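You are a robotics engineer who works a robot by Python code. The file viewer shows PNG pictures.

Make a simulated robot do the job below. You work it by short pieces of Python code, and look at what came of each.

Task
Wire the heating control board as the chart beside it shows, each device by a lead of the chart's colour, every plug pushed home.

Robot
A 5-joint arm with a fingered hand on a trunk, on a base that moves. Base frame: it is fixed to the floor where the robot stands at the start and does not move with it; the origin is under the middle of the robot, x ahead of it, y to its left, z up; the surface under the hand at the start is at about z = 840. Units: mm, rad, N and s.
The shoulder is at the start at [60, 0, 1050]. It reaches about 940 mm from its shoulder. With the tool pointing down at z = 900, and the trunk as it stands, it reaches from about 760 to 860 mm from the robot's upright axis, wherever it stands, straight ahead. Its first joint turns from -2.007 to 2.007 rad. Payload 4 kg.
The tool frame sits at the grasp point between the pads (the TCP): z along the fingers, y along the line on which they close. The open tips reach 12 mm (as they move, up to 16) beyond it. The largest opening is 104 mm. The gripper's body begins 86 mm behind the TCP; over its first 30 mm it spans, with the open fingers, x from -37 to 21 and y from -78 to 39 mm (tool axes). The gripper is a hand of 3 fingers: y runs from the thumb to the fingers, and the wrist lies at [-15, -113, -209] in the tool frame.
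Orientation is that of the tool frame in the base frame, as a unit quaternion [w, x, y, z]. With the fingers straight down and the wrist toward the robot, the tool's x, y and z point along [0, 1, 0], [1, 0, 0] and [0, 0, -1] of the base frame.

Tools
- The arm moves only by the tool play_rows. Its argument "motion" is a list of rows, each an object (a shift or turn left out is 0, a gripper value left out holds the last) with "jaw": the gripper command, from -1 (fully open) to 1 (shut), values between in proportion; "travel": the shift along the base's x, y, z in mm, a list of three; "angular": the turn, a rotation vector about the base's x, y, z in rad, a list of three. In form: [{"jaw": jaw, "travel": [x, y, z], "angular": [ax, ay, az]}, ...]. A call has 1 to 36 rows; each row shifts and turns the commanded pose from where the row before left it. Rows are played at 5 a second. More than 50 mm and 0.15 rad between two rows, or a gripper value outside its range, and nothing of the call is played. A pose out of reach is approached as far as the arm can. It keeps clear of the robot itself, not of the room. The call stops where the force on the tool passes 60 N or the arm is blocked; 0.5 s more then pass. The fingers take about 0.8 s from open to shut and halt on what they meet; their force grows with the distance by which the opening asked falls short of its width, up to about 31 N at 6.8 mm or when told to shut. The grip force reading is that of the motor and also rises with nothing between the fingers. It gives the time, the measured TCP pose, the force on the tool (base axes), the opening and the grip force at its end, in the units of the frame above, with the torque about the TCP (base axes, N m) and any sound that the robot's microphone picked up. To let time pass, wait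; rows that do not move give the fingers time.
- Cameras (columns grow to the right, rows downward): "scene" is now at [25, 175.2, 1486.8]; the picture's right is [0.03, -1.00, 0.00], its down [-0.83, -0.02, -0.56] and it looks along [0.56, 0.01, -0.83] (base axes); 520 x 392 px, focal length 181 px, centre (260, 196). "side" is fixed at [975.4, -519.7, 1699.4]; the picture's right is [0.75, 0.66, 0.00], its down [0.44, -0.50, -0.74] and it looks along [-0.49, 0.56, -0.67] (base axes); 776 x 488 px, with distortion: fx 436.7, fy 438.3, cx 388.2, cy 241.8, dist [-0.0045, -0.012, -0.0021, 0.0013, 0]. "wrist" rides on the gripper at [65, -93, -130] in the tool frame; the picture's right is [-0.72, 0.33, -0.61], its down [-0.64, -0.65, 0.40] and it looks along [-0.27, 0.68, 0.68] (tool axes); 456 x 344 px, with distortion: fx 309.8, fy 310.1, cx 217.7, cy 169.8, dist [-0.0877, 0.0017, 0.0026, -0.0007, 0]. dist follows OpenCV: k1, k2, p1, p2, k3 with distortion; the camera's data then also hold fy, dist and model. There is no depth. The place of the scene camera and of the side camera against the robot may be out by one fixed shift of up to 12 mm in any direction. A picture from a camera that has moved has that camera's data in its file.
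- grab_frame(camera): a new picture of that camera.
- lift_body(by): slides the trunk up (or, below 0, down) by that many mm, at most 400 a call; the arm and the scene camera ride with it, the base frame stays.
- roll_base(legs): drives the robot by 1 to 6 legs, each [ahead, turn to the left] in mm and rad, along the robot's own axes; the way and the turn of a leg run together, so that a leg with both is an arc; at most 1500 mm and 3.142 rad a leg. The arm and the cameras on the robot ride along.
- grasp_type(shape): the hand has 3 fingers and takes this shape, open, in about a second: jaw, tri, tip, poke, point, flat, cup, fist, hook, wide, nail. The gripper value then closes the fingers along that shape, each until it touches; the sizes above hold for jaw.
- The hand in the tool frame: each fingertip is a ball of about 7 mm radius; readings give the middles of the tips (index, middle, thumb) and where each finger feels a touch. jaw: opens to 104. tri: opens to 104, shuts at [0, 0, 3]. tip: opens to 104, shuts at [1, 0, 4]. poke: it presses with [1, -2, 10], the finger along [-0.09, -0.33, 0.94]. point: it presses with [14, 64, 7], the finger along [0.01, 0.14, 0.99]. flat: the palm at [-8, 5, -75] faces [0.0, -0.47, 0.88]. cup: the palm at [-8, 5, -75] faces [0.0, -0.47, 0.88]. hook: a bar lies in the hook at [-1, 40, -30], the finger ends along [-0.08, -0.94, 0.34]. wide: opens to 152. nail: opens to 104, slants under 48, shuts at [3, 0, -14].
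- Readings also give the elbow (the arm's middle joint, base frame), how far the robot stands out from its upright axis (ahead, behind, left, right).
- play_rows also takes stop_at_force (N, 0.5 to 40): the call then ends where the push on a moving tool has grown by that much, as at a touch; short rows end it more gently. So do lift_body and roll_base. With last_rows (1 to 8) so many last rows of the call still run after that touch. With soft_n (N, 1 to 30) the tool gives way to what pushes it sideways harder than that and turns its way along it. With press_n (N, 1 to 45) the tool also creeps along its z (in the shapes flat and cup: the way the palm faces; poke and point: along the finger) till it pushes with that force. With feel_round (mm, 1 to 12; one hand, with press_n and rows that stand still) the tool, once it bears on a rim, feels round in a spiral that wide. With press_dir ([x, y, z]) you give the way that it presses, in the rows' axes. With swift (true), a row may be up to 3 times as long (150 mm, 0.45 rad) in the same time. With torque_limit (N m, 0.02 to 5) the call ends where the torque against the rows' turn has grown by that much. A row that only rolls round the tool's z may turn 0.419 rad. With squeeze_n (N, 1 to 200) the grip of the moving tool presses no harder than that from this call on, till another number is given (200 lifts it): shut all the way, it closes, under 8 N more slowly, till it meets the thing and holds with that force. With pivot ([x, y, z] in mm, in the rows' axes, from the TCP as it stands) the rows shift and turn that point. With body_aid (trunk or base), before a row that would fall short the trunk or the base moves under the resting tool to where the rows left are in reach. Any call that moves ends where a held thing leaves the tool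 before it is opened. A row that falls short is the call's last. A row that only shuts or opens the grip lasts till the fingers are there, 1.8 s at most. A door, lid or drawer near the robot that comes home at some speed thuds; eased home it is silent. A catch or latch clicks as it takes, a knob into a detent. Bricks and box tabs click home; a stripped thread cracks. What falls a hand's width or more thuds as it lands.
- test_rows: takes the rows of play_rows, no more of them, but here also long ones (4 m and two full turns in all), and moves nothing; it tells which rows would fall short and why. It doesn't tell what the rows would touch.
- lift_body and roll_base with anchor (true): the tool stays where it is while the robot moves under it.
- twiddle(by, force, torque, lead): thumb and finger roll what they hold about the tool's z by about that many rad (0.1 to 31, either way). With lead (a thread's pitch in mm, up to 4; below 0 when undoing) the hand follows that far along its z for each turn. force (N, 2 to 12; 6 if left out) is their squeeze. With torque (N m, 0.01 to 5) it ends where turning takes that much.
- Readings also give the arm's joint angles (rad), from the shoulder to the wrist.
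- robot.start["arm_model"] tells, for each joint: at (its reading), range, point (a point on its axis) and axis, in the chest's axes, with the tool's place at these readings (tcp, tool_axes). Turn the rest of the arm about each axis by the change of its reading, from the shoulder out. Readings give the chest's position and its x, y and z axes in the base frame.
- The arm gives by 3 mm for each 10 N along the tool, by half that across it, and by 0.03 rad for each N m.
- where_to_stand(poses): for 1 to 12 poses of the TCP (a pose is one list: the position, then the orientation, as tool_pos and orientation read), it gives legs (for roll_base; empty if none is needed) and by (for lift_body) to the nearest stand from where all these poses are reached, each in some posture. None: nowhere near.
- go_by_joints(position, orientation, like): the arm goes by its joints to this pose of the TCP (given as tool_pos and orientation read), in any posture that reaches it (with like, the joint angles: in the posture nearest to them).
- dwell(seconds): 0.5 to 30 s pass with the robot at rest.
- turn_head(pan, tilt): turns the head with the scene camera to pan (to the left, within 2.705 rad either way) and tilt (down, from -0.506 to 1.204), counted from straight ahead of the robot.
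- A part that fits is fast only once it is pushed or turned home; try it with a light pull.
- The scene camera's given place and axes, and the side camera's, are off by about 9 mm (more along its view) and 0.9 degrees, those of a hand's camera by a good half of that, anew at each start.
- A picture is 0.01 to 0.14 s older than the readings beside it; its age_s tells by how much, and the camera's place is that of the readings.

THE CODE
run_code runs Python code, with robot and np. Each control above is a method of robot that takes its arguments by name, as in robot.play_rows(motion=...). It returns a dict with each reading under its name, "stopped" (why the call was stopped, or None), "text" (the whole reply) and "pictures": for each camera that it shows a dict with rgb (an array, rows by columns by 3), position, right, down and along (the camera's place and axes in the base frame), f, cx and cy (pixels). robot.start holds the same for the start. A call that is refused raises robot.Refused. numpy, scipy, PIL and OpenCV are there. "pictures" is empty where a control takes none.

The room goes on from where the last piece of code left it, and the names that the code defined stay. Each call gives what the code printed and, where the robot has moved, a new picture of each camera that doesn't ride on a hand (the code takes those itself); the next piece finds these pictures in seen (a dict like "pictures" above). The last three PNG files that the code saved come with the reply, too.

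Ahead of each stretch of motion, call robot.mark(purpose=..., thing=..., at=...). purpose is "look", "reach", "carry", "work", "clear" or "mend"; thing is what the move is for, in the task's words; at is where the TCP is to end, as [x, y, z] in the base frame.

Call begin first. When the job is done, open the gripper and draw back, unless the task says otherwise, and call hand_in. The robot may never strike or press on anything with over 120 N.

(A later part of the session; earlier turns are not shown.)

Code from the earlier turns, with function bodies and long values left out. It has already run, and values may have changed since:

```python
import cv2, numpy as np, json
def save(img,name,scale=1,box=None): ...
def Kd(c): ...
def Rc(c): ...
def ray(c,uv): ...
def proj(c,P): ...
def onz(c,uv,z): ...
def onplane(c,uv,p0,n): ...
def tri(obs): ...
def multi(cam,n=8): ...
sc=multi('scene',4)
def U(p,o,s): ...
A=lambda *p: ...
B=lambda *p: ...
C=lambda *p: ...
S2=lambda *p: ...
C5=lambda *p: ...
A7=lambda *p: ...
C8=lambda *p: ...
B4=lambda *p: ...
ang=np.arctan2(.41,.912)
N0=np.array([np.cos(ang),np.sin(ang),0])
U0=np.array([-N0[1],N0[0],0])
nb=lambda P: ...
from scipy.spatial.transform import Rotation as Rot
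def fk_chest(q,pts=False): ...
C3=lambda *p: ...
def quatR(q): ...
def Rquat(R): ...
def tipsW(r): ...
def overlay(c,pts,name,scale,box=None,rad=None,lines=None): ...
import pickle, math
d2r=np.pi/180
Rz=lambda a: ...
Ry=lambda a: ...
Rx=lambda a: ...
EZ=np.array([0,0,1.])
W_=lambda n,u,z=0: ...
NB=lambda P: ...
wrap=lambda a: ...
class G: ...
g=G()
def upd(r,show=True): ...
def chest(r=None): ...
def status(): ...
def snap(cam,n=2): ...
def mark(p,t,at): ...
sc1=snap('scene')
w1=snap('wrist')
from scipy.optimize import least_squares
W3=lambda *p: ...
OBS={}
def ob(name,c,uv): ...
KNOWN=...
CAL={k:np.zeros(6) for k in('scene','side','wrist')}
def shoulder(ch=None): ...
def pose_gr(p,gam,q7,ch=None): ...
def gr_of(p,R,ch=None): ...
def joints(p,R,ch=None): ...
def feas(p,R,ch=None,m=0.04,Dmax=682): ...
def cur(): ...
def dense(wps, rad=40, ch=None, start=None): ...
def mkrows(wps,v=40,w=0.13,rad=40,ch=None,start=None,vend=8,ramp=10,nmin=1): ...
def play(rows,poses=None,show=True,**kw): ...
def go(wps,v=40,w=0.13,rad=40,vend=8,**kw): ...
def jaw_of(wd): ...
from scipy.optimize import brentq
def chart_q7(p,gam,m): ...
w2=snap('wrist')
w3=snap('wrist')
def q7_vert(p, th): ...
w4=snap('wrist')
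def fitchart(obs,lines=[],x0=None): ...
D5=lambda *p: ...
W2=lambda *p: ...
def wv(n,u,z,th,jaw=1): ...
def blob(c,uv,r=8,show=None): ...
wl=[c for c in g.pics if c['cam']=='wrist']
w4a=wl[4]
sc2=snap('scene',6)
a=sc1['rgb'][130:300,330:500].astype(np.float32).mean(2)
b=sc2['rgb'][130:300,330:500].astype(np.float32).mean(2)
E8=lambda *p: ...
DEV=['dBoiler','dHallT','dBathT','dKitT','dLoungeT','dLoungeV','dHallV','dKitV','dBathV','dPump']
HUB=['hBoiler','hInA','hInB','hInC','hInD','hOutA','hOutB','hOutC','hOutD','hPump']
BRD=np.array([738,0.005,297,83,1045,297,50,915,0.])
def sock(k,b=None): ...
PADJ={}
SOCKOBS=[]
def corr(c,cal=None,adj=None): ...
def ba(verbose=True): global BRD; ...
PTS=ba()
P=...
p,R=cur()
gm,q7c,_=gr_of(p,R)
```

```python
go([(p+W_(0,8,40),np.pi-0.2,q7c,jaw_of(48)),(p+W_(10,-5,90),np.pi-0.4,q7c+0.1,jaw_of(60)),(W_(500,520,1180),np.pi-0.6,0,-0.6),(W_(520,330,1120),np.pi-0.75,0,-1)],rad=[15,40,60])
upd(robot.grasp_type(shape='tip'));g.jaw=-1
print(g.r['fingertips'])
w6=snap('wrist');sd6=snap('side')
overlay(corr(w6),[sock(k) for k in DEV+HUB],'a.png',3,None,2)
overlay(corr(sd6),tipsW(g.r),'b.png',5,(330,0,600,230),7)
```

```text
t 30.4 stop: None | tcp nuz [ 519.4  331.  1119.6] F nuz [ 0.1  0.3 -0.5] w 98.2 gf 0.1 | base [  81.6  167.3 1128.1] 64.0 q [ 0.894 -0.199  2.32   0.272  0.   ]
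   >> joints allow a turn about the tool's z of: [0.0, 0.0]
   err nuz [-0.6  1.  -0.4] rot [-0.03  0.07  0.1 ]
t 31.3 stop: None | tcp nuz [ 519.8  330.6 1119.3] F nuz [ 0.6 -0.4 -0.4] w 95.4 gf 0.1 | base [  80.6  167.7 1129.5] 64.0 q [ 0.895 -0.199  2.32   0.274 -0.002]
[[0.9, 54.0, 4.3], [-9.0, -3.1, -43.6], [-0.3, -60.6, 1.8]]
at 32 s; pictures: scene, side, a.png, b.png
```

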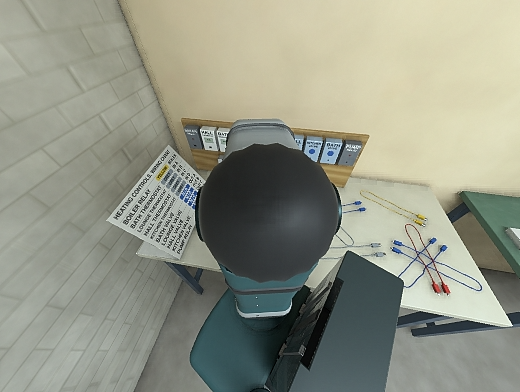

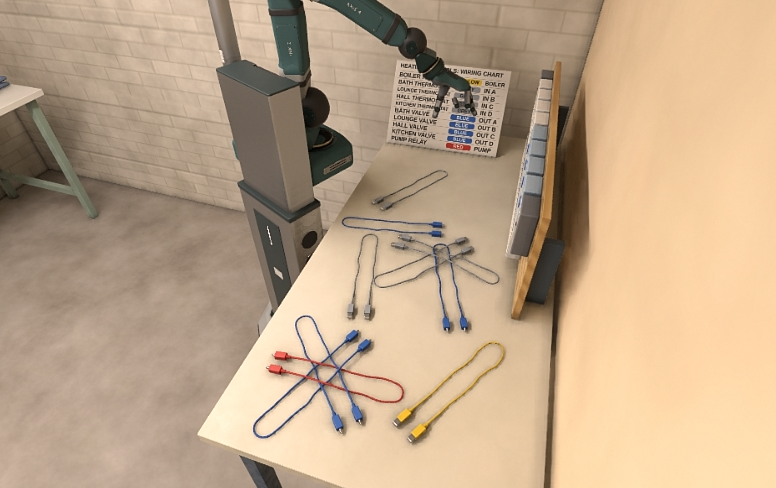

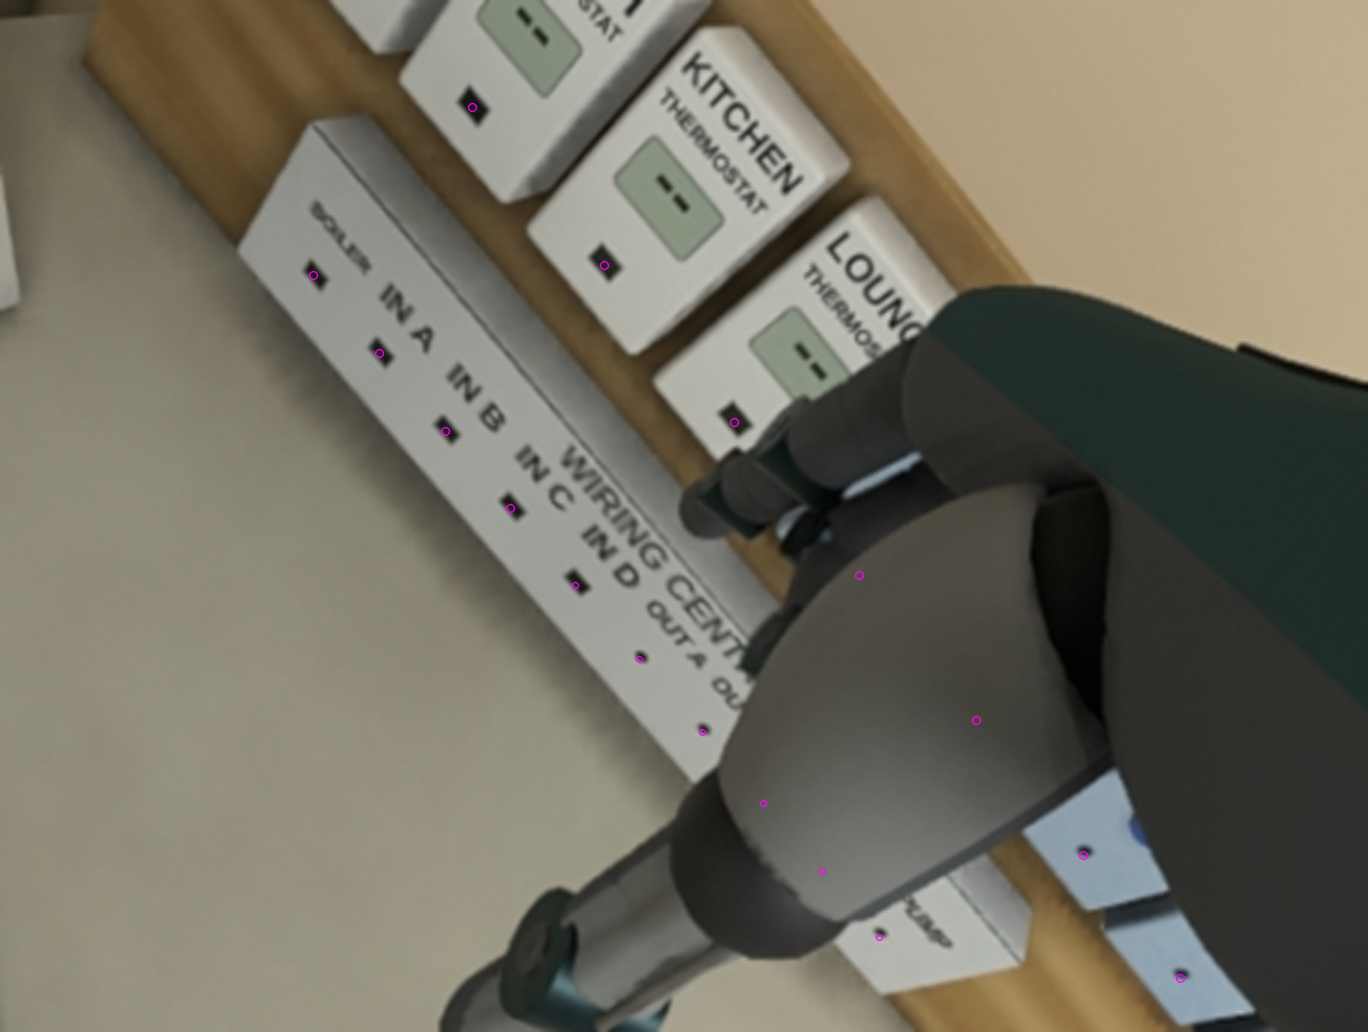

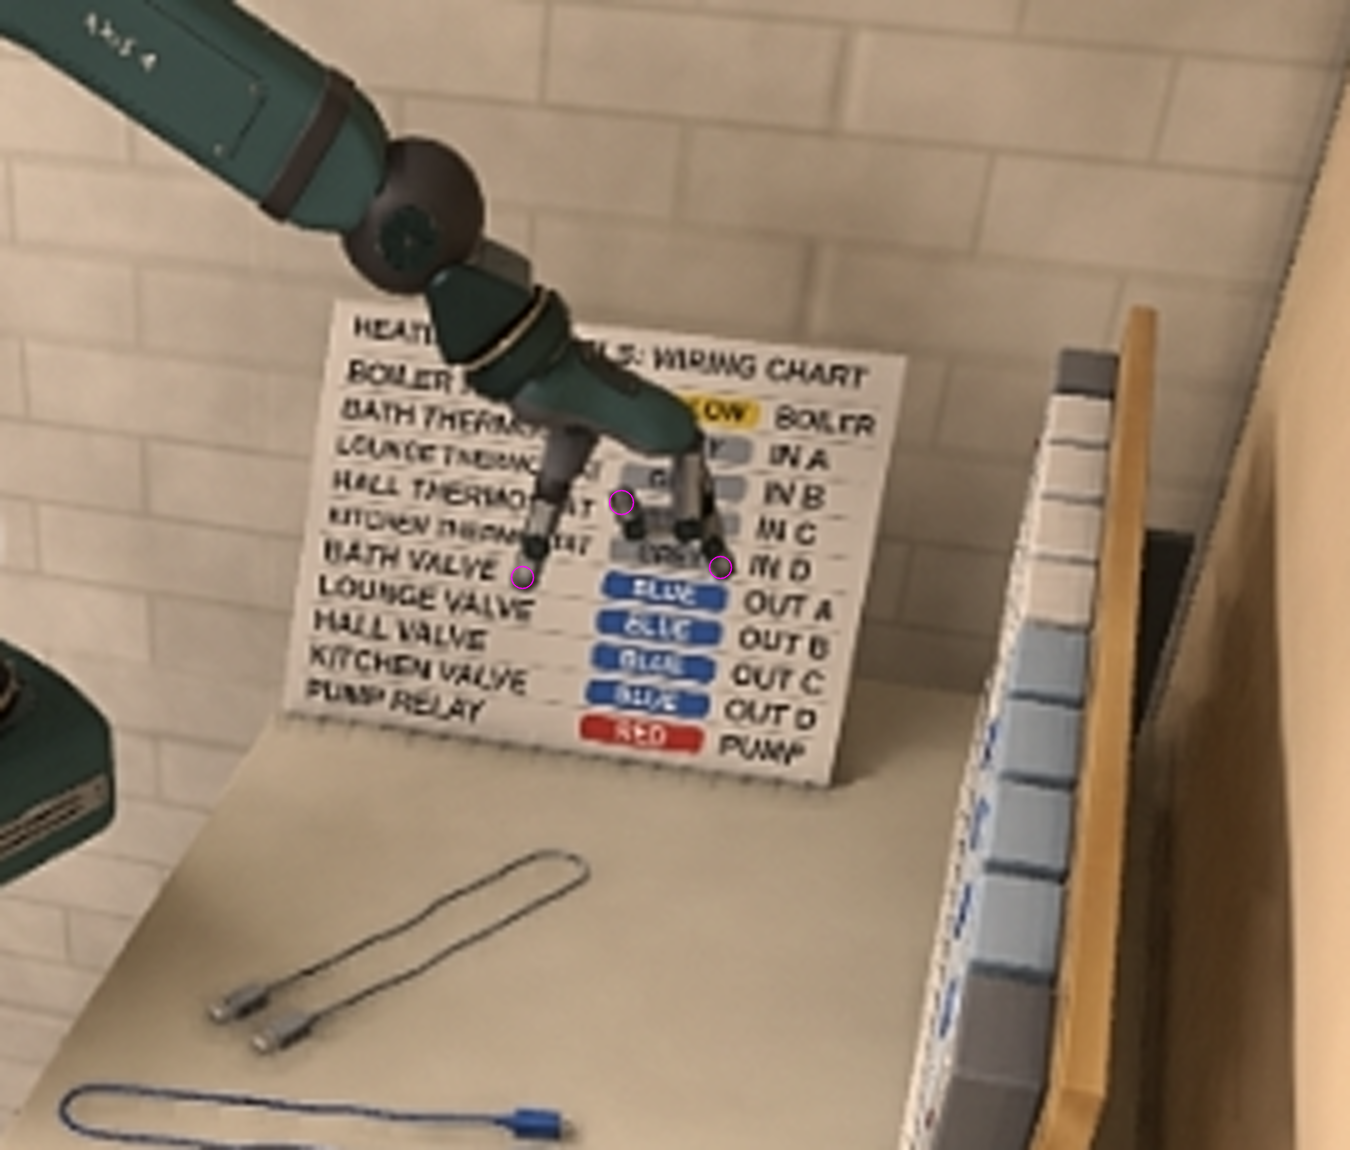

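```python
def addsock(c,names,r=None):
    for k in names:
        uv0=proj(corr(c),sock(k))[0];d=np.linalg.norm(sock(k)-c['position'])
        rr=r or int((11 if (k in DEV[:5]+HUB[:5]) else 6)*c['f']/d)+2
        uv=blob(c,uv0,rr);print(k,(uv-uv0).round(1),end='; ');ob(k,c,uv)
    print()
addsock(w6,['dBathT','dKitT','dLoungeT','hBoiler','hInA','hInB','hInC','hInD','hOutA','hOutB','hPump','dBathV','dPump'])
PTS=ba()
from scipy.optimize import minimize
def basepose():
    c,h=chest();return np.array([c@N0,c@U0,h-ang])
def leg_path(b,legs,n=12):
    out=[np.array(b,float)]
    for s,th in legs:
        x=out[-1]
        for t in np.linspace(0,1,n+1)[1:]:
            a=th*t;ch_=s*t*np.sinc(a/2/np.pi)
            out.append(np.array([x[0]+ch_*math.cos(x[2]+a/2),x[1]+ch_*math.sin(x[2]+a/2),x[2]+a]))
    return np.array(out)
COL=np.array([[-40,135],[-40,-135],[-200,135],[-200,-135]])
def clear_base(B):
    B=np.atleast_2d(B);c,s=np.cos(B[:,2:3]),np.sin(B[:,2:3])
    n=B[:,0:1]+c*COL[:,0]-s*COL[:,1];u=B[:,1:2]+s*COL[:,0]+c*COL[:,1]
    m1=(217+0.0115*u-n).min(1)
    m2=np.minimum(np.hypot(np.minimum(B[:,0]-270,0),B[:,1]-700),np.hypot(np.minimum(B[:,0]-265,0),B[:,1]+548))-345
    return np.minimum(np.minimum(m1,m2),890-345-B[:,1])
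def ch_of(b,z=None): return (W_(b[0],b[1],chest()[0][2] if z is None else z),b[2]+ang)
def plan_base(S,hr,b0=None,margin=15,extra=None,seeds=14,verbose=True,nls=(1,2,3)):
    b0=basepose() if b0 is None else b0;best=None;rng=np.random.default_rng(0)
    for nl in nls:
        for k in range(seeds):
            x0=np.c_[rng.normal(0,2,nl),rng.normal(0,.6,nl)].ravel()
            L=lambda x:[(x[2*i]*100,x[2*i+1]) for i in range(nl)]
            def eq(x):
                e=leg_path(b0,L(x),1)[-1];return (e[:2]+60*np.array([math.cos(e[2]),math.sin(e[2])])-S)/100
            def iq(x):
                P=leg_path(b0,L(x),6);v=np.r_[(clear_base(P[1:])-margin)/100,P[-1,2]-hr[0]*d2r,hr[1]*d2r-P[-1,2]]
                return v if extra is None else np.r_[v,extra(P)]
            cost=lambda x:sum(math.sqrt(x[2*i]**2+(3*x[2*i+1])**2+1e-3) for i in range(nl))+1.2*nl
            try: r=minimize(cost,x0,constraints=[{'type':'eq','fun':eq},{'type':'ineq','fun':iq}],method='SLSQP',options={'maxiter':60})
            except Exception as e: continue
            if r.success and np.abs(eq(r.x)).max()<.01 and iq(r.x).min()>-.01 and (best is None or r.fun<best[0]): best=(r.fun,[[round(float(a),1),round(float(b),3)] for a,b in L(r.x)])
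    if best is None: print('no plan');return None
    P=leg_path(b0,best[1])
    if verbose: print('legs',best[1],'cost',round(best[0],1),'end',P[-1,:2].round(),round(P[-1,2]/d2r,1),'clear',clear_base(P).min().round())
    return best[1]
legs=plan_base(np.array([235,70]),(-20,40))
P=leg_path(basepose(),legs,4)
c0=chest();p,R=cur()
def carried(P,p=None):
    c,h=chest();loc=Rz(-h)@((cur()[0] if p is None else p)-c)
    return np.array([NB(ch_of(b)[0]+Rz(b[2]+ang)@loc) for b in P])
print(np.c_[P[:,:2],P[:,2]/d2r,carried(P)].round())
```

```text
dBathT [ 0.2 -0.4]; dKitT [ 0.2 -0.8]; dLoungeT [ 0.2 -1.1]; hBoiler [ 0.8 -0.2]; hInA [ 0.7 -0.3]; hInB [ 0.7 -0.6]; hInC [ 0.7 -0.8]; hInD [ 0.6 -1. ]; hOutA [ 0.6 -1.1]; hOutB [ 0.6 -1.3]; hPump [ 0.5 -1.6]; dBathV [ 0.6 -1.6]; Traceback (most recent call last):
  File "code22", line 8, in <module>
    addsock(w6,['dBathT','dKitT','dLoungeT','hBoiler','hInA','hInB','hInC','hInD','hOutA','hOutB','hPump','dBathV','dPump'])
    ~~~~~~~^^^^^^^^^^^^^^^^^^^^^^^^^^^^^^^^^^^^^^^^^^^^^^^^^^^^^^^^^^^^^^^^^^^^^^^^^^^^^^^^^^^^^^^^^^^^^^^^^^^^^^^^^^^^^^^^^
  File "code22", line 6, in addsock
    uv=blob(c,uv0,rr);print(k,(uv-uv0).round(1),end='; ');ob(k,c,uv)
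  File "code18", line 6, in blob
    bg=np.median(np.r_[sub[0],sub[-1],sub[:,0],sub[:,-1]]);lo=sub.min()
                       ~~~^^^
IndexError: index 0 is out of bounds for axis 0 with size 0
at 32 s; pictures: none, as the robot has not moved
```

```python
addsock(w6,['dKitV'])
PTS=ba()
from scipy.optimize import minimize
def basepose():
    c,h=chest();return np.array([c@N0,c@U0,h-ang])
def leg_path(b,legs,n=12):
    out=[np.array(b,float)]
    for s,th in legs:
        x=out[-1]
        for t in np.linspace(0,1,n+1)[1:]:
            a=th*t;ch_=s*t*(math.sin(a/2)/(a/2) if abs(a)>1e-9 else 1)
            out.append(np.array([x[0]+ch_*math.cos(x[2]+a/2),x[1]+ch_*math.sin(x[2]+a/2),x[2]+a]))
    return np.array(out)
COL=np.array([[-40,135],[-40,-135],[-200,135],[-200,-135]])
def clear_base(B):
    B=np.atleast_2d(B);c,s=np.cos(B[:,2:3]),np.sin(B[:,2:3])
    n=B[:,0:1]+c*COL[:,0]-s*COL[:,1];u=B[:,1:2]+s*COL[:,0]+c*COL[:,1]
    m1=(217+0.0115*u-n).min(1)
    m2=np.minimum(np.hypot(np.minimum(B[:,0]-270,0),B[:,1]-700),np.hypot(np.minimum(B[:,0]-265,0),B[:,1]+548))-345
    return np.minimum(np.minimum(m1,m2),890-345-B[:,1])
def ch_of(b,z=None): return (W_(b[0],b[1],chest()[0][2] if z is None else z),b[2]+ang)
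def plan_base(S,hr,b0=None,margin=15,extra=None,seeds=14,verbose=True,nls=(1,2,3)):
    b0=basepose() if b0 is None else b0;best=None;rng=np.random.default_rng(0)
    for nl in nls:
        for k in range(seeds):
            x0=np.c_[rng.normal(0,2,nl),rng.normal(0,.6,nl)].ravel()
            L=lambda x:[(x[2*i]*100,x[2*i+1]) for i in range(nl)]
            def eq(x):
                e=leg_path(b0,L(x),1)[-1];return (e[:2]+60*np.array([math.cos(e[2]),math.sin(e[2])])-S)/100
            def iq(x):
                P=leg_path(b0,L(x),6);v=np.r_[(clear_base(P[1:])-margin)/100,P[-1,2]-hr[0]*d2r,hr[1]*d2r-P[-1,2]]
                return v if extra is None else np.r_[v,extra(P)]
            cost=lambda x:sum(math.sqrt(x[2*i]**2+(3*x[2*i+1])**2+1e-3) for i in range(nl))+1.2*nl
            try: r=minimize(cost,x0,constraints=[{'type':'eq','fun':eq},{'type':'ineq','fun':iq}],method='SLSQP',options={'maxiter':60})
            except Exception as e: continue
            if r.success and np.abs(eq(r.x)).max()<.01 and iq(r.x).min()>-.01 and (best is None or r.fun<best[0]): best=(r.fun,[[round(float(a),1),round(float(b),3)] for a,b in L(r.x)])
    if best is None: print('no plan');return None
    P=leg_path(b0,best[1])
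    if verbose: print('legs',best[1],'cost',round(best[0],1),'end',P[-1,:2].round(),round(P[-1,2]/d2r,1),'clear',clear_base(P).min().round())
    return best[1]
legs=plan_base(np.array([235,70]),(-20,40))
P=leg_path(basepose(),legs,4)
def carried(P,p=None):
    c,h=chest();loc=Rz(-h)@((cur()[0] if p is None else p)-c)
    return np.array([NB(ch_of(b)[0]+Rz(b[2]+ang)@loc) for b in P])
print(np.c_[P[:,:2],P[:,2]/d2r,carried(P)].round())
```

```text
dKitV [ 0.4 -1.6]; 
{'scene': array([-0.732, -0.558, -0.815,  0.792, -1.024,  2.119]), 'side': array([ 2.396, -2.369,  0.111,  5.855, -6.208, -1.615]), 'wrist': array([ 0.028,  0.374,  0.98 ,  0.268,  1.493, -3.566])} 0.4127245878215652
BRD [ 739.588    0.009  297.117   84.205 1043.413  297.221   50.14   912.967    0.031] sig [0.868 0.002 0.696 0.182 1.138 0.739 0.131 1.423 0.629] wsig [0.544 0.68  0.886 2.618 2.144 1.988]
legs [[-125.4, -0.778], [192.0, -0.653]] cost 7.8 end [178.  89.] -18.0 clear 33.0
[[  81.  168.   64.  520.  331. 1119.]
 [  64.  141.   53.  527.  216. 1119.]
 [  43.  118.   42.  511.  102. 1119.]
 [  18.  100.   31.  474.   -6. 1119.]
 [ -11.   86.   19.  417. -106. 1119.]
 [  36.   99.   10.  426. -160. 1119.]
 [  83.  103.    1.  426. -216. 1119.]
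 [ 131.  100.   -9.  418. -271. 1119.]
 [ 178.   89.  -18.  401. -323. 1119.]]
at 32 s; pictures: none, as the robot has not moved
```

```python
mark('reach','yellow lead',W_(625,-484,848))
upd(robot.roll_base(legs=legs))
upd(robot.turn_head(pan=0.45,tilt=0.9),False)
def frame_plug(th,phi,case='B',psi=0):
    pd=W_(math.cos(th),math.sin(th));z=math.sin(phi)*pd-math.cos(phi)*EZ;x=(math.cos(phi)*pd+math.sin(phi)*EZ)*(1 if case=='A' else -1)
    R=np.c_[x,np.cross(z,x),z]
    return Rot.from_rotvec(pd*psi).as_matrix()@R
CT=np.array([0.5,0,3.5])
def solve_phi(C,th,case='B',ch=None,psi=0):
    out=[];f=lambda ph:gr_of(C-frame_plug(th,ph,case,psi)@CT,frame_plug(th,ph,case,psi),ch)[2]
    phs=np.linspace(-70,75,30)*d2r;v=[f(p) for p in phs]
    for i in range(29):
        if v[i]*v[i+1]<0:
            ph=brentq(f,phs[i],phs[i+1])
            if abs(f(ph))<1e-4: out.append(ph)
    return out
def plug_pose(C,th,ph,case='B',psi=0):
    R=frame_plug(th,ph,case,psi);return C-R@CT,R
def wp(p,R,jaw,ch=None):
    gm,q7,e=gr_of(p,R,ch);return (np.array(p,float),gm,q7,jaw)
THB=-BRD[1]
for nm,C,th in (('y2',W_(625,-484,847),-122*d2r),('hub',sock('hBoiler')-N0*12,THB),('dev',sock('dBoiler')-N0*12,THB)):
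    for ph in solve_phi(C,th): p,R=plug_pose(C,th,ph);print(nm,ph/d2r,joints(p,R))
sc3=snap('scene');w7=snap('wrist');save(sc3['rgb'],'a.png',3);save(w7['rgb'],'b.png',3)
```

```text
t 37.1 stop: None | tcp nuz [ 396.7 -327.2 1119.4] F nuz [-0.5  0.9 -0.2] w 95.4 gf 0.2 | base [ 178.2   87.1 1129.5] -18.4 q [ 0.895 -0.197  2.316  0.274 -0.002]
y2 18.128752155646932 (array([ 0.629,  0.932,  1.511, -0.011, -0.498]), 556.3987721397949)
hub 48.225879515302275 (array([-1.103,  0.776,  1.799, -0.444, -1.078]), 490.2221252769934)
dev 35.10545932200505 (array([-1.231,  0.869,  1.072,  0.342, -0.863]), 634.7978893752713)
at 40 s; pictures: scene, side, a.png, b.png
```

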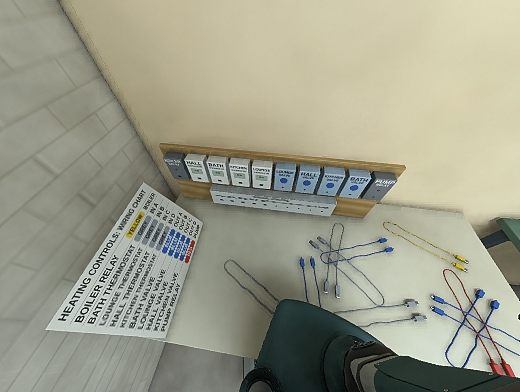

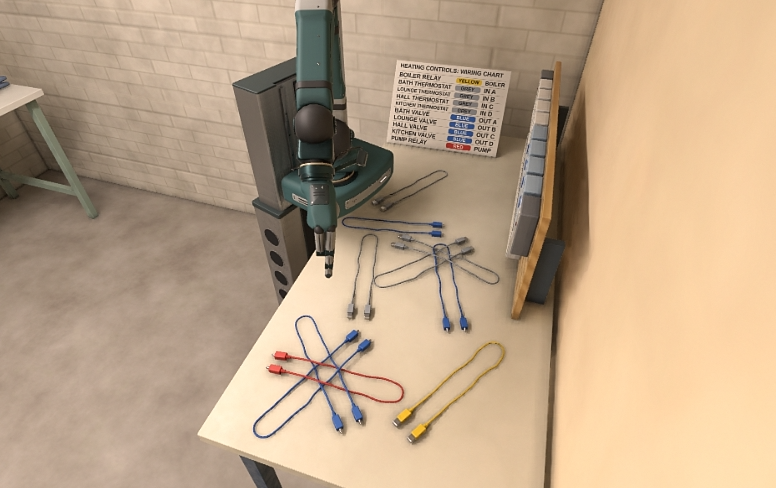

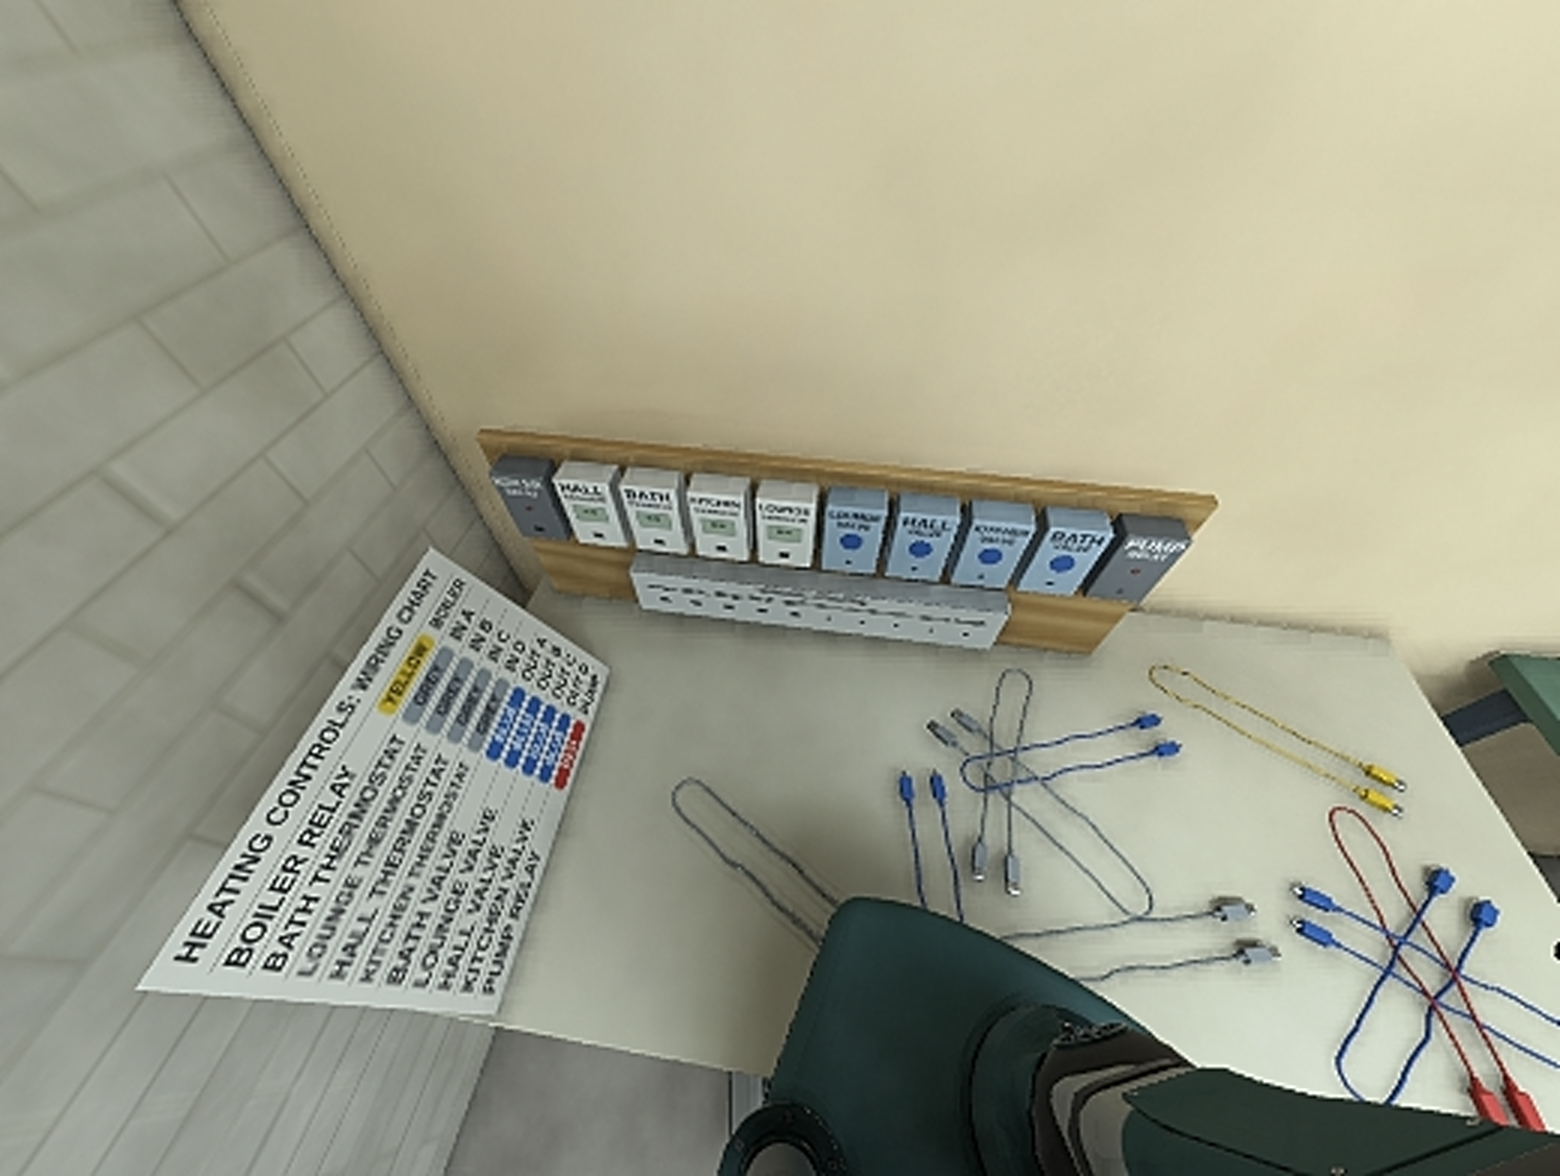

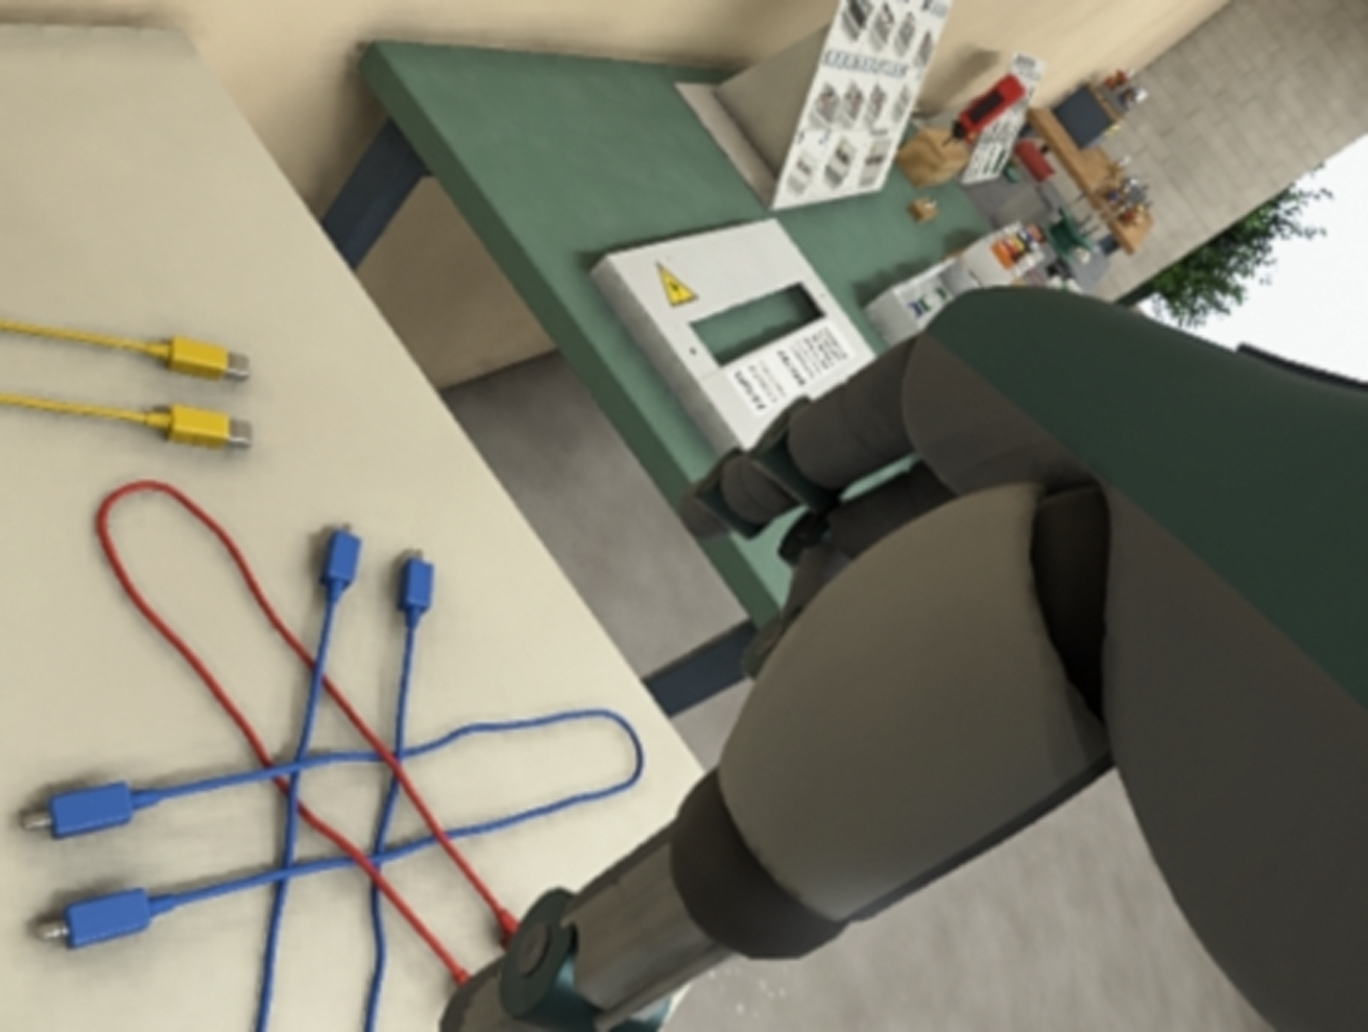

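```python
def hover_wp(C,th,ph,case='B',off=(14,8,62),jaw=-0.6):
    p,R=plug_pose(C,th,ph,case);gm,q7,_=gr_of(p,R)
    return (p-R@np.array(off,float),gm,q7,jaw)
C=W_(625,-484,847);th=-122*d2r;ph=solve_phi(C,th)[0]
mark('reach','yellow lead',C)
hv=hover_wp(C,th,ph)
go([(hv[0]+W_(-40,20,70),)+hv[1:],hv],rad=60)
wy=snap('wrist',4)
overlay(corr(wy),[PTS['y1'],PTS['y2']],'a.png',3)
uv=proj(corr(wy),PTS['y2'])[0].astype(int);print(uv)
save(wy['rgb'],'b.png',8,(max(0,uv[0]-80),uv[1]-70,uv[0]+80,uv[1]+70))
```

```text
t 43.1 stop: None | tcp nuz [ 621.8 -473.1  914.6] F nuz [0.  0.  0.9] w 88.8 gf 0.0 | base [ 178.3   86.9 1129.5] -18.4 q [ 0.623  0.782  1.576  0.08  -0.497]
   >> joints allow a turn about the tool's z of: [0.0, 0.0]
   err nuz [0.1 1.  0.8] rot [ 0.29  0.14 -0.02]
[148 234]
at 43 s; pictures: scene, side, a.png, b.png
```

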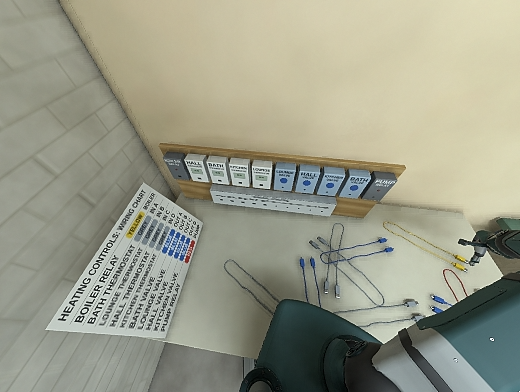

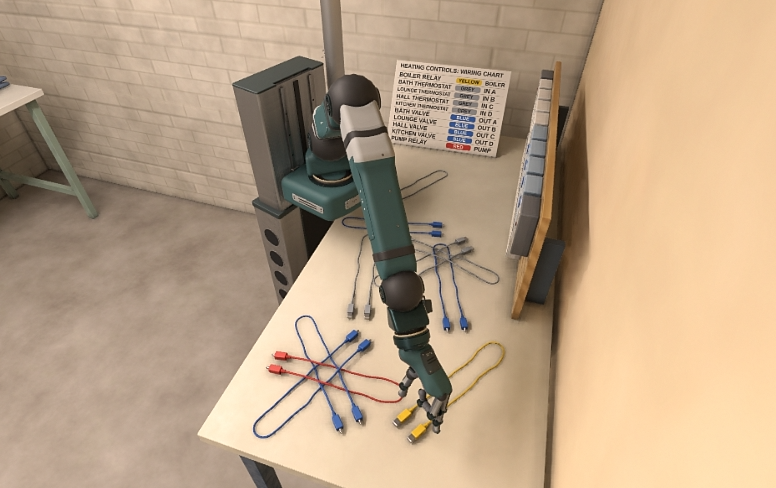

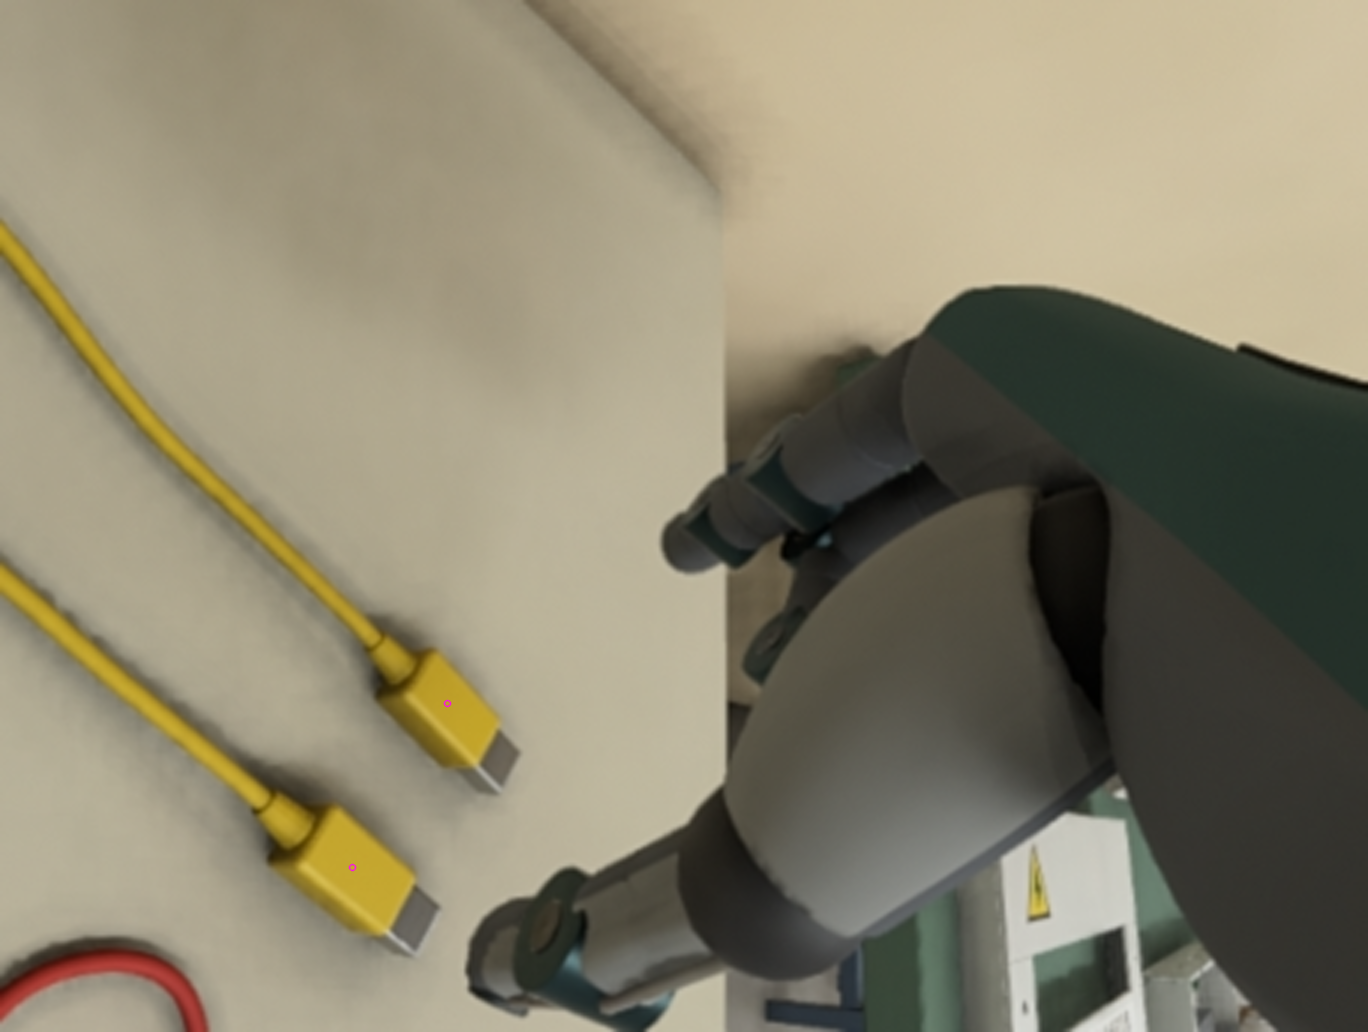

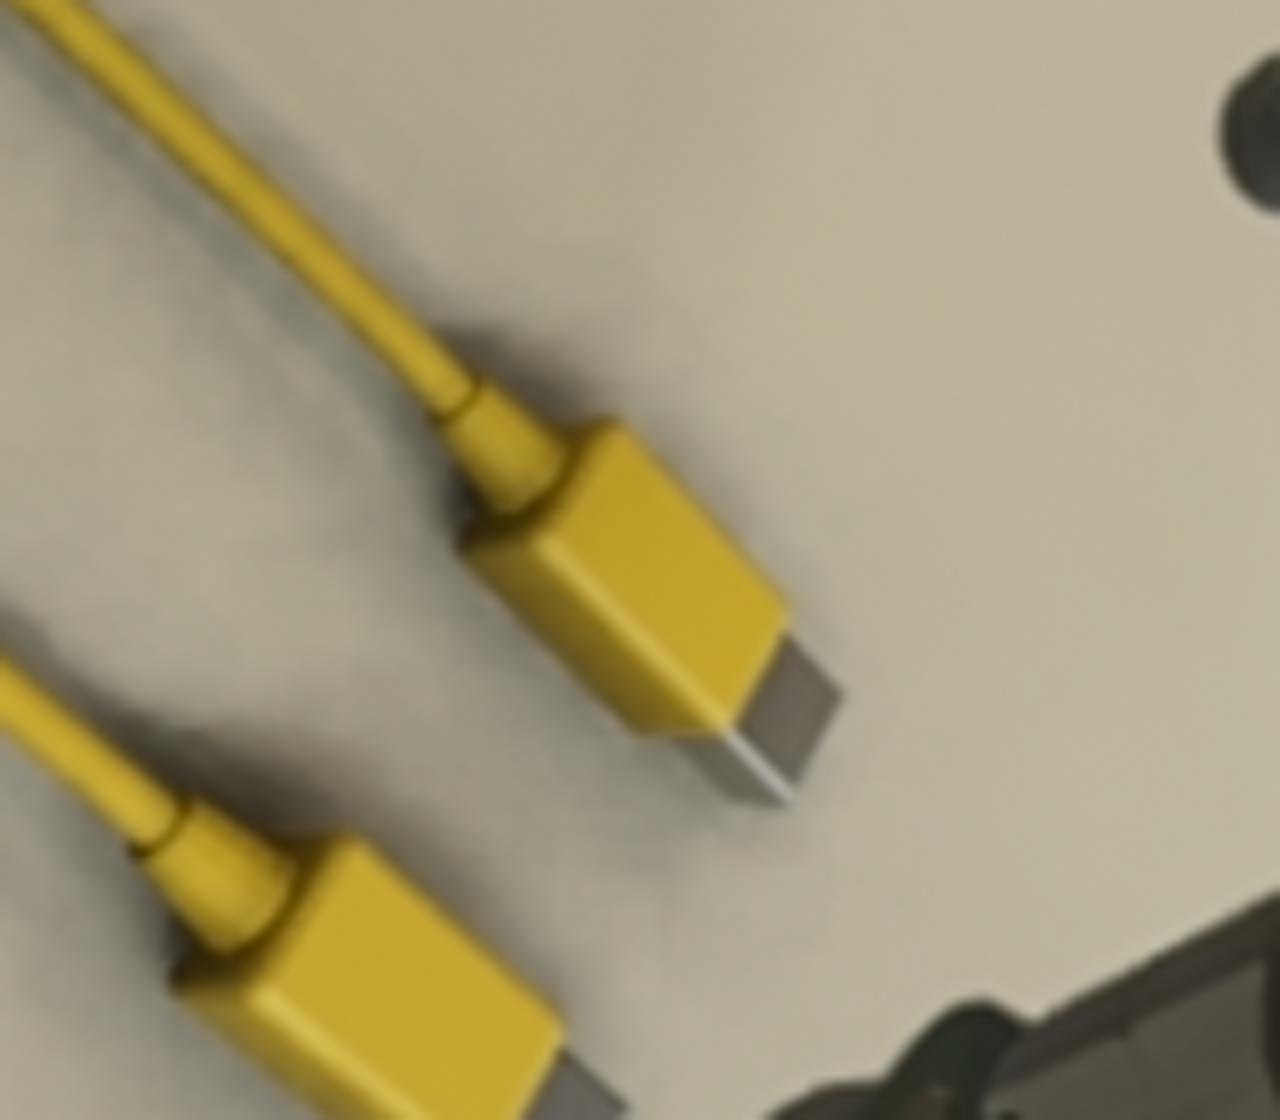

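```python
ZT=839.5
def plug_pts(dm):
    L,Wd,H,l,w,h,bl=dm;P={}
    for a,x in (('r',-L),('f',0)):
        for b,z in (('t',H/2),('b',-H/2)):
            for c_,y in (('l',Wd/2),('r',-Wd/2)): P[a+b+c_]=np.array([x,y,z])
    for a,x in (('n',l),('m',0)):
        for b,z in (('t',h/2),('b',-h/2)):
            for c_,y in (('l',w/2),('r',-w/2)): P[a+b+c_]=np.array([x,y,z])
    P['boot']=np.array([-L-bl,0,0]);P['tip']=np.array([l,0,0]);P['rear']=np.array([-L,0,0]);P['o']=np.zeros(3)
    return P
EDG=[('rtl','rtr'),('rtr','rbr'),('rbr','rbl'),('rbl','rtl'),('ftl','ftr'),('ftr','fbr'),('fbr','fbl'),('fbl','ftl'),('rtl','ftl'),('rtr','ftr'),('rbr','fbr'),('rbl','fbl'),('ntl','ntr'),('ntr','nbr'),('nbr','nbl'),('nbl','ntl'),('mtl','ntl'),('mtr','ntr'),('mbr','nbr'),('mbl','nbl'),('rear','boot')]
def plugR(th,pitch=0,roll=0): return Rz(th+ang)@Ry(-pitch)@Rx(roll)
def plug_lines(O,R,dm):
    P=plug_pts(dm);return [[O+R@P[a],O+R@P[b]] for a,b in EDG]
Y8=lambda *p:U(p,(68,164),8);cw=corr(wy)
o2={'rtl':Y8(618,414),'rtr':Y8(538,540),'rbr':Y8(453,547),'ftl':Y8(797,612),'ftr':Y8(722,733),'fbr':Y8(640,738),'ntl':Y8(847,695),'ntr':Y8(790,802),'nbr':Y8(735,802),'boot':Y8(455,400)}
o1={'rtl':W3(338,803),'rtr':W3(298,852),'rbr':W3(267,859),'ftl':W3(418,878),'ftr':W3(380,935),'fbr':W3(351,936),'ntl':W3(441,908),'ntr':W3(414,954),'nbr':W3(394,952),'boot':W3(266,803)}
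def f(x):
    P=plug_pts(x[6:13]);res=[]
    for o,q in ((o2,x[:3]),(o1,x[3:6])):
        O=W_(q[0],q[1],ZT+x[8]/2);R=plugR(q[2])
        for k,uv in o.items(): res+=list(proj(cw,O+R@P[k])[0]-uv)
    return res
s=least_squares(f,[617,-497,-2.1,581,-474,-2.1,28,18,10,12,13,5,10]);print(s.x,s.x[[2,5]]/d2r,np.round(s.fun,1))
DY=s.x[6:13];Oy2=W_(s.x[0],s.x[1],ZT+DY[2]/2);thy2=s.x[2]
overlay(cw,None,'b.png',8,(68,194,208,334),lines=plug_lines(Oy2,plugR(thy2),DY)+plug_lines(W_(s.x[3],s.x[4],ZT+DY[2]/2),plugR(s.x[5]),DY));
# socket sizes
for c,k in ((w3,'dBathT'),(w6,'dKitT'),(w6,'hInB'),(w6,'hBoiler'),(w6,'hOutA'),(w6,'dKitV')):
    cc=corr(c,None,PADJ[c['id']]);P0=sock(k);uu,zz=np.meshgrid(np.arange(-15,15.01,.25),np.arange(-10,10.01,.25))
    uv=proj(cc,P0+uu.reshape(-1,1)*U0+zz.reshape(-1,1)*EZ).astype(np.float32)
    im=cv2.remap(c['rgb'].astype(np.float32).mean(2),uv[:,0].reshape(uu.shape),uv[:,1].reshape(uu.shape),cv2.INTER_CUBIC)
    lin=(im/255)**2.2;m=im<(np.median(im)+im.min())/2;m2=lin<(np.median(lin)+lin.min())/2
    print(k,m[38:43].sum(1).mean()*.25,m[:,58:63].sum(0).mean()*.25,m2[38:43].sum(1).mean()*.25,m2[:,58:63].sum(0).mean()*.25)
```

```text
[ 617.579 -496.064   -2.13   581.721 -473.69    -2.148   27.048   13.755   11.101   11.19    11.312    7.485   10.159] [-122.034 -123.068] [-0.3  0.1 -0.3 -0.2  0.   0.  -0.4 -0.1  0.5  0.3  0.2  0.  -0.5  0.3  0.  -0.4 -0.2 -0.3  0.7  0.2 -0.6 -0.6 -0.2  2.7 -0.2 -0.4 -0.3 -0.4  1.4  0.   0.3
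 -1.9 -0.4  0.5  0.2  0.9 -0.5  0.5  0.5 -1.4]
dBathT 13.25 9.0 13.75 10.0
dKitT 13.0 9.1 13.8 10.2
hInB 12.8 8.45 14.25 10.15
hBoiler 12.75 8.45 14.2 10.0
hOutA 5.75 5.65 7.25 7.25
dKitV 5.75 5.95 7.15 7.2
at 43 s; pictures: b.png
```

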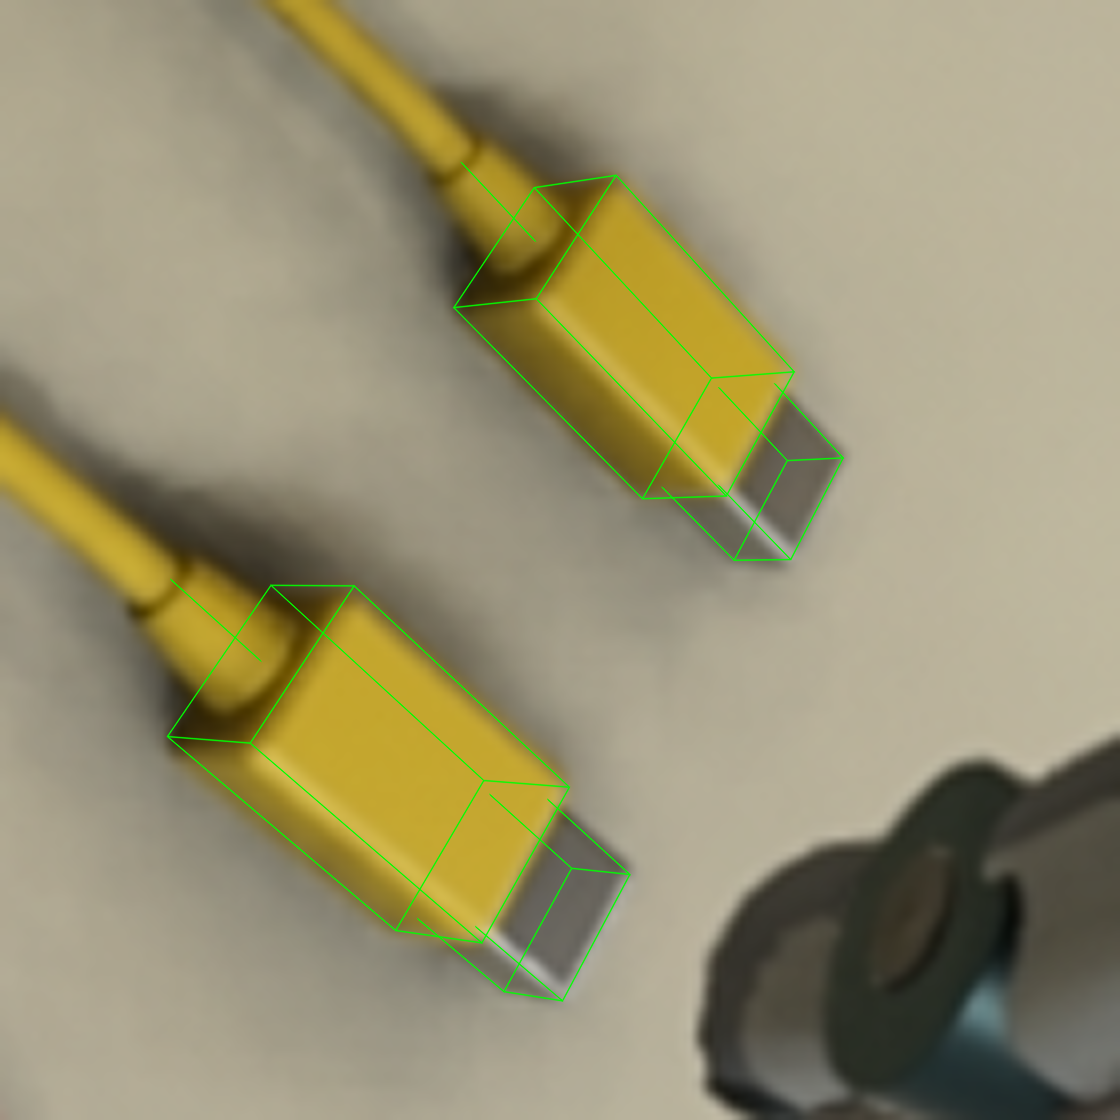

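```python
print(g.r['fingertips'])
DY=np.array([27.5,14.2,11.6,11.2,11.4,7.6,10.])
def pdv(th): return W_(math.cos(th),math.sin(th))
C=Oy2-12*pdv(thy2);C[2]=ZT+7;ph=solve_phi(C,thy2)[0];p,R=plug_pose(C,thy2,ph);print(ph/d2r)
J0=jaw_of(30)
go([wp(p+EZ*28,R,J0),wp(p+EZ*7,R,J0)],v=25,rad=15)
print(g.r['fingertips'],[NB(t) for t in tipsW(g.r)])
w=snap('wrist');overlay(corr(w),tipsW(g.r),'a.png',3,None,7,lines=plug_lines(Oy2,plugR(thy2),DY));
```

```text
[[0.0, 44.6, 5.8], [-9.2, -4.1, -47.0], [-0.3, -49.1, 2.8]]
18.229449971413025
t 44.5 stop: None | tcp nuz [ 625.  -484.8  854.5] F nuz [-0.4 -0.8 -0.9] w 34.2 gf 0.1 | base [ 178.1   87.6 1129.4] -18.4 q [ 0.63   0.922  1.511 -0.003 -0.504]
   >> joints allow a turn about the tool's z of: [0.0, 0.0]
   err nuz [ 0.7  0.6 -2.5] rot [-0.1   0.06  0.19]
[[0.6, 24.8, 4.4], [-9.2, -4.1, -47.0], [0.3, -25.4, 2.9]] [array([ 645.612, -498.565,  850.136]), array([ 624.691, -477.471,  902.006]), array([ 603.067, -471.918,  851.652])]
at 45 s; pictures: scene, side, a.png
```

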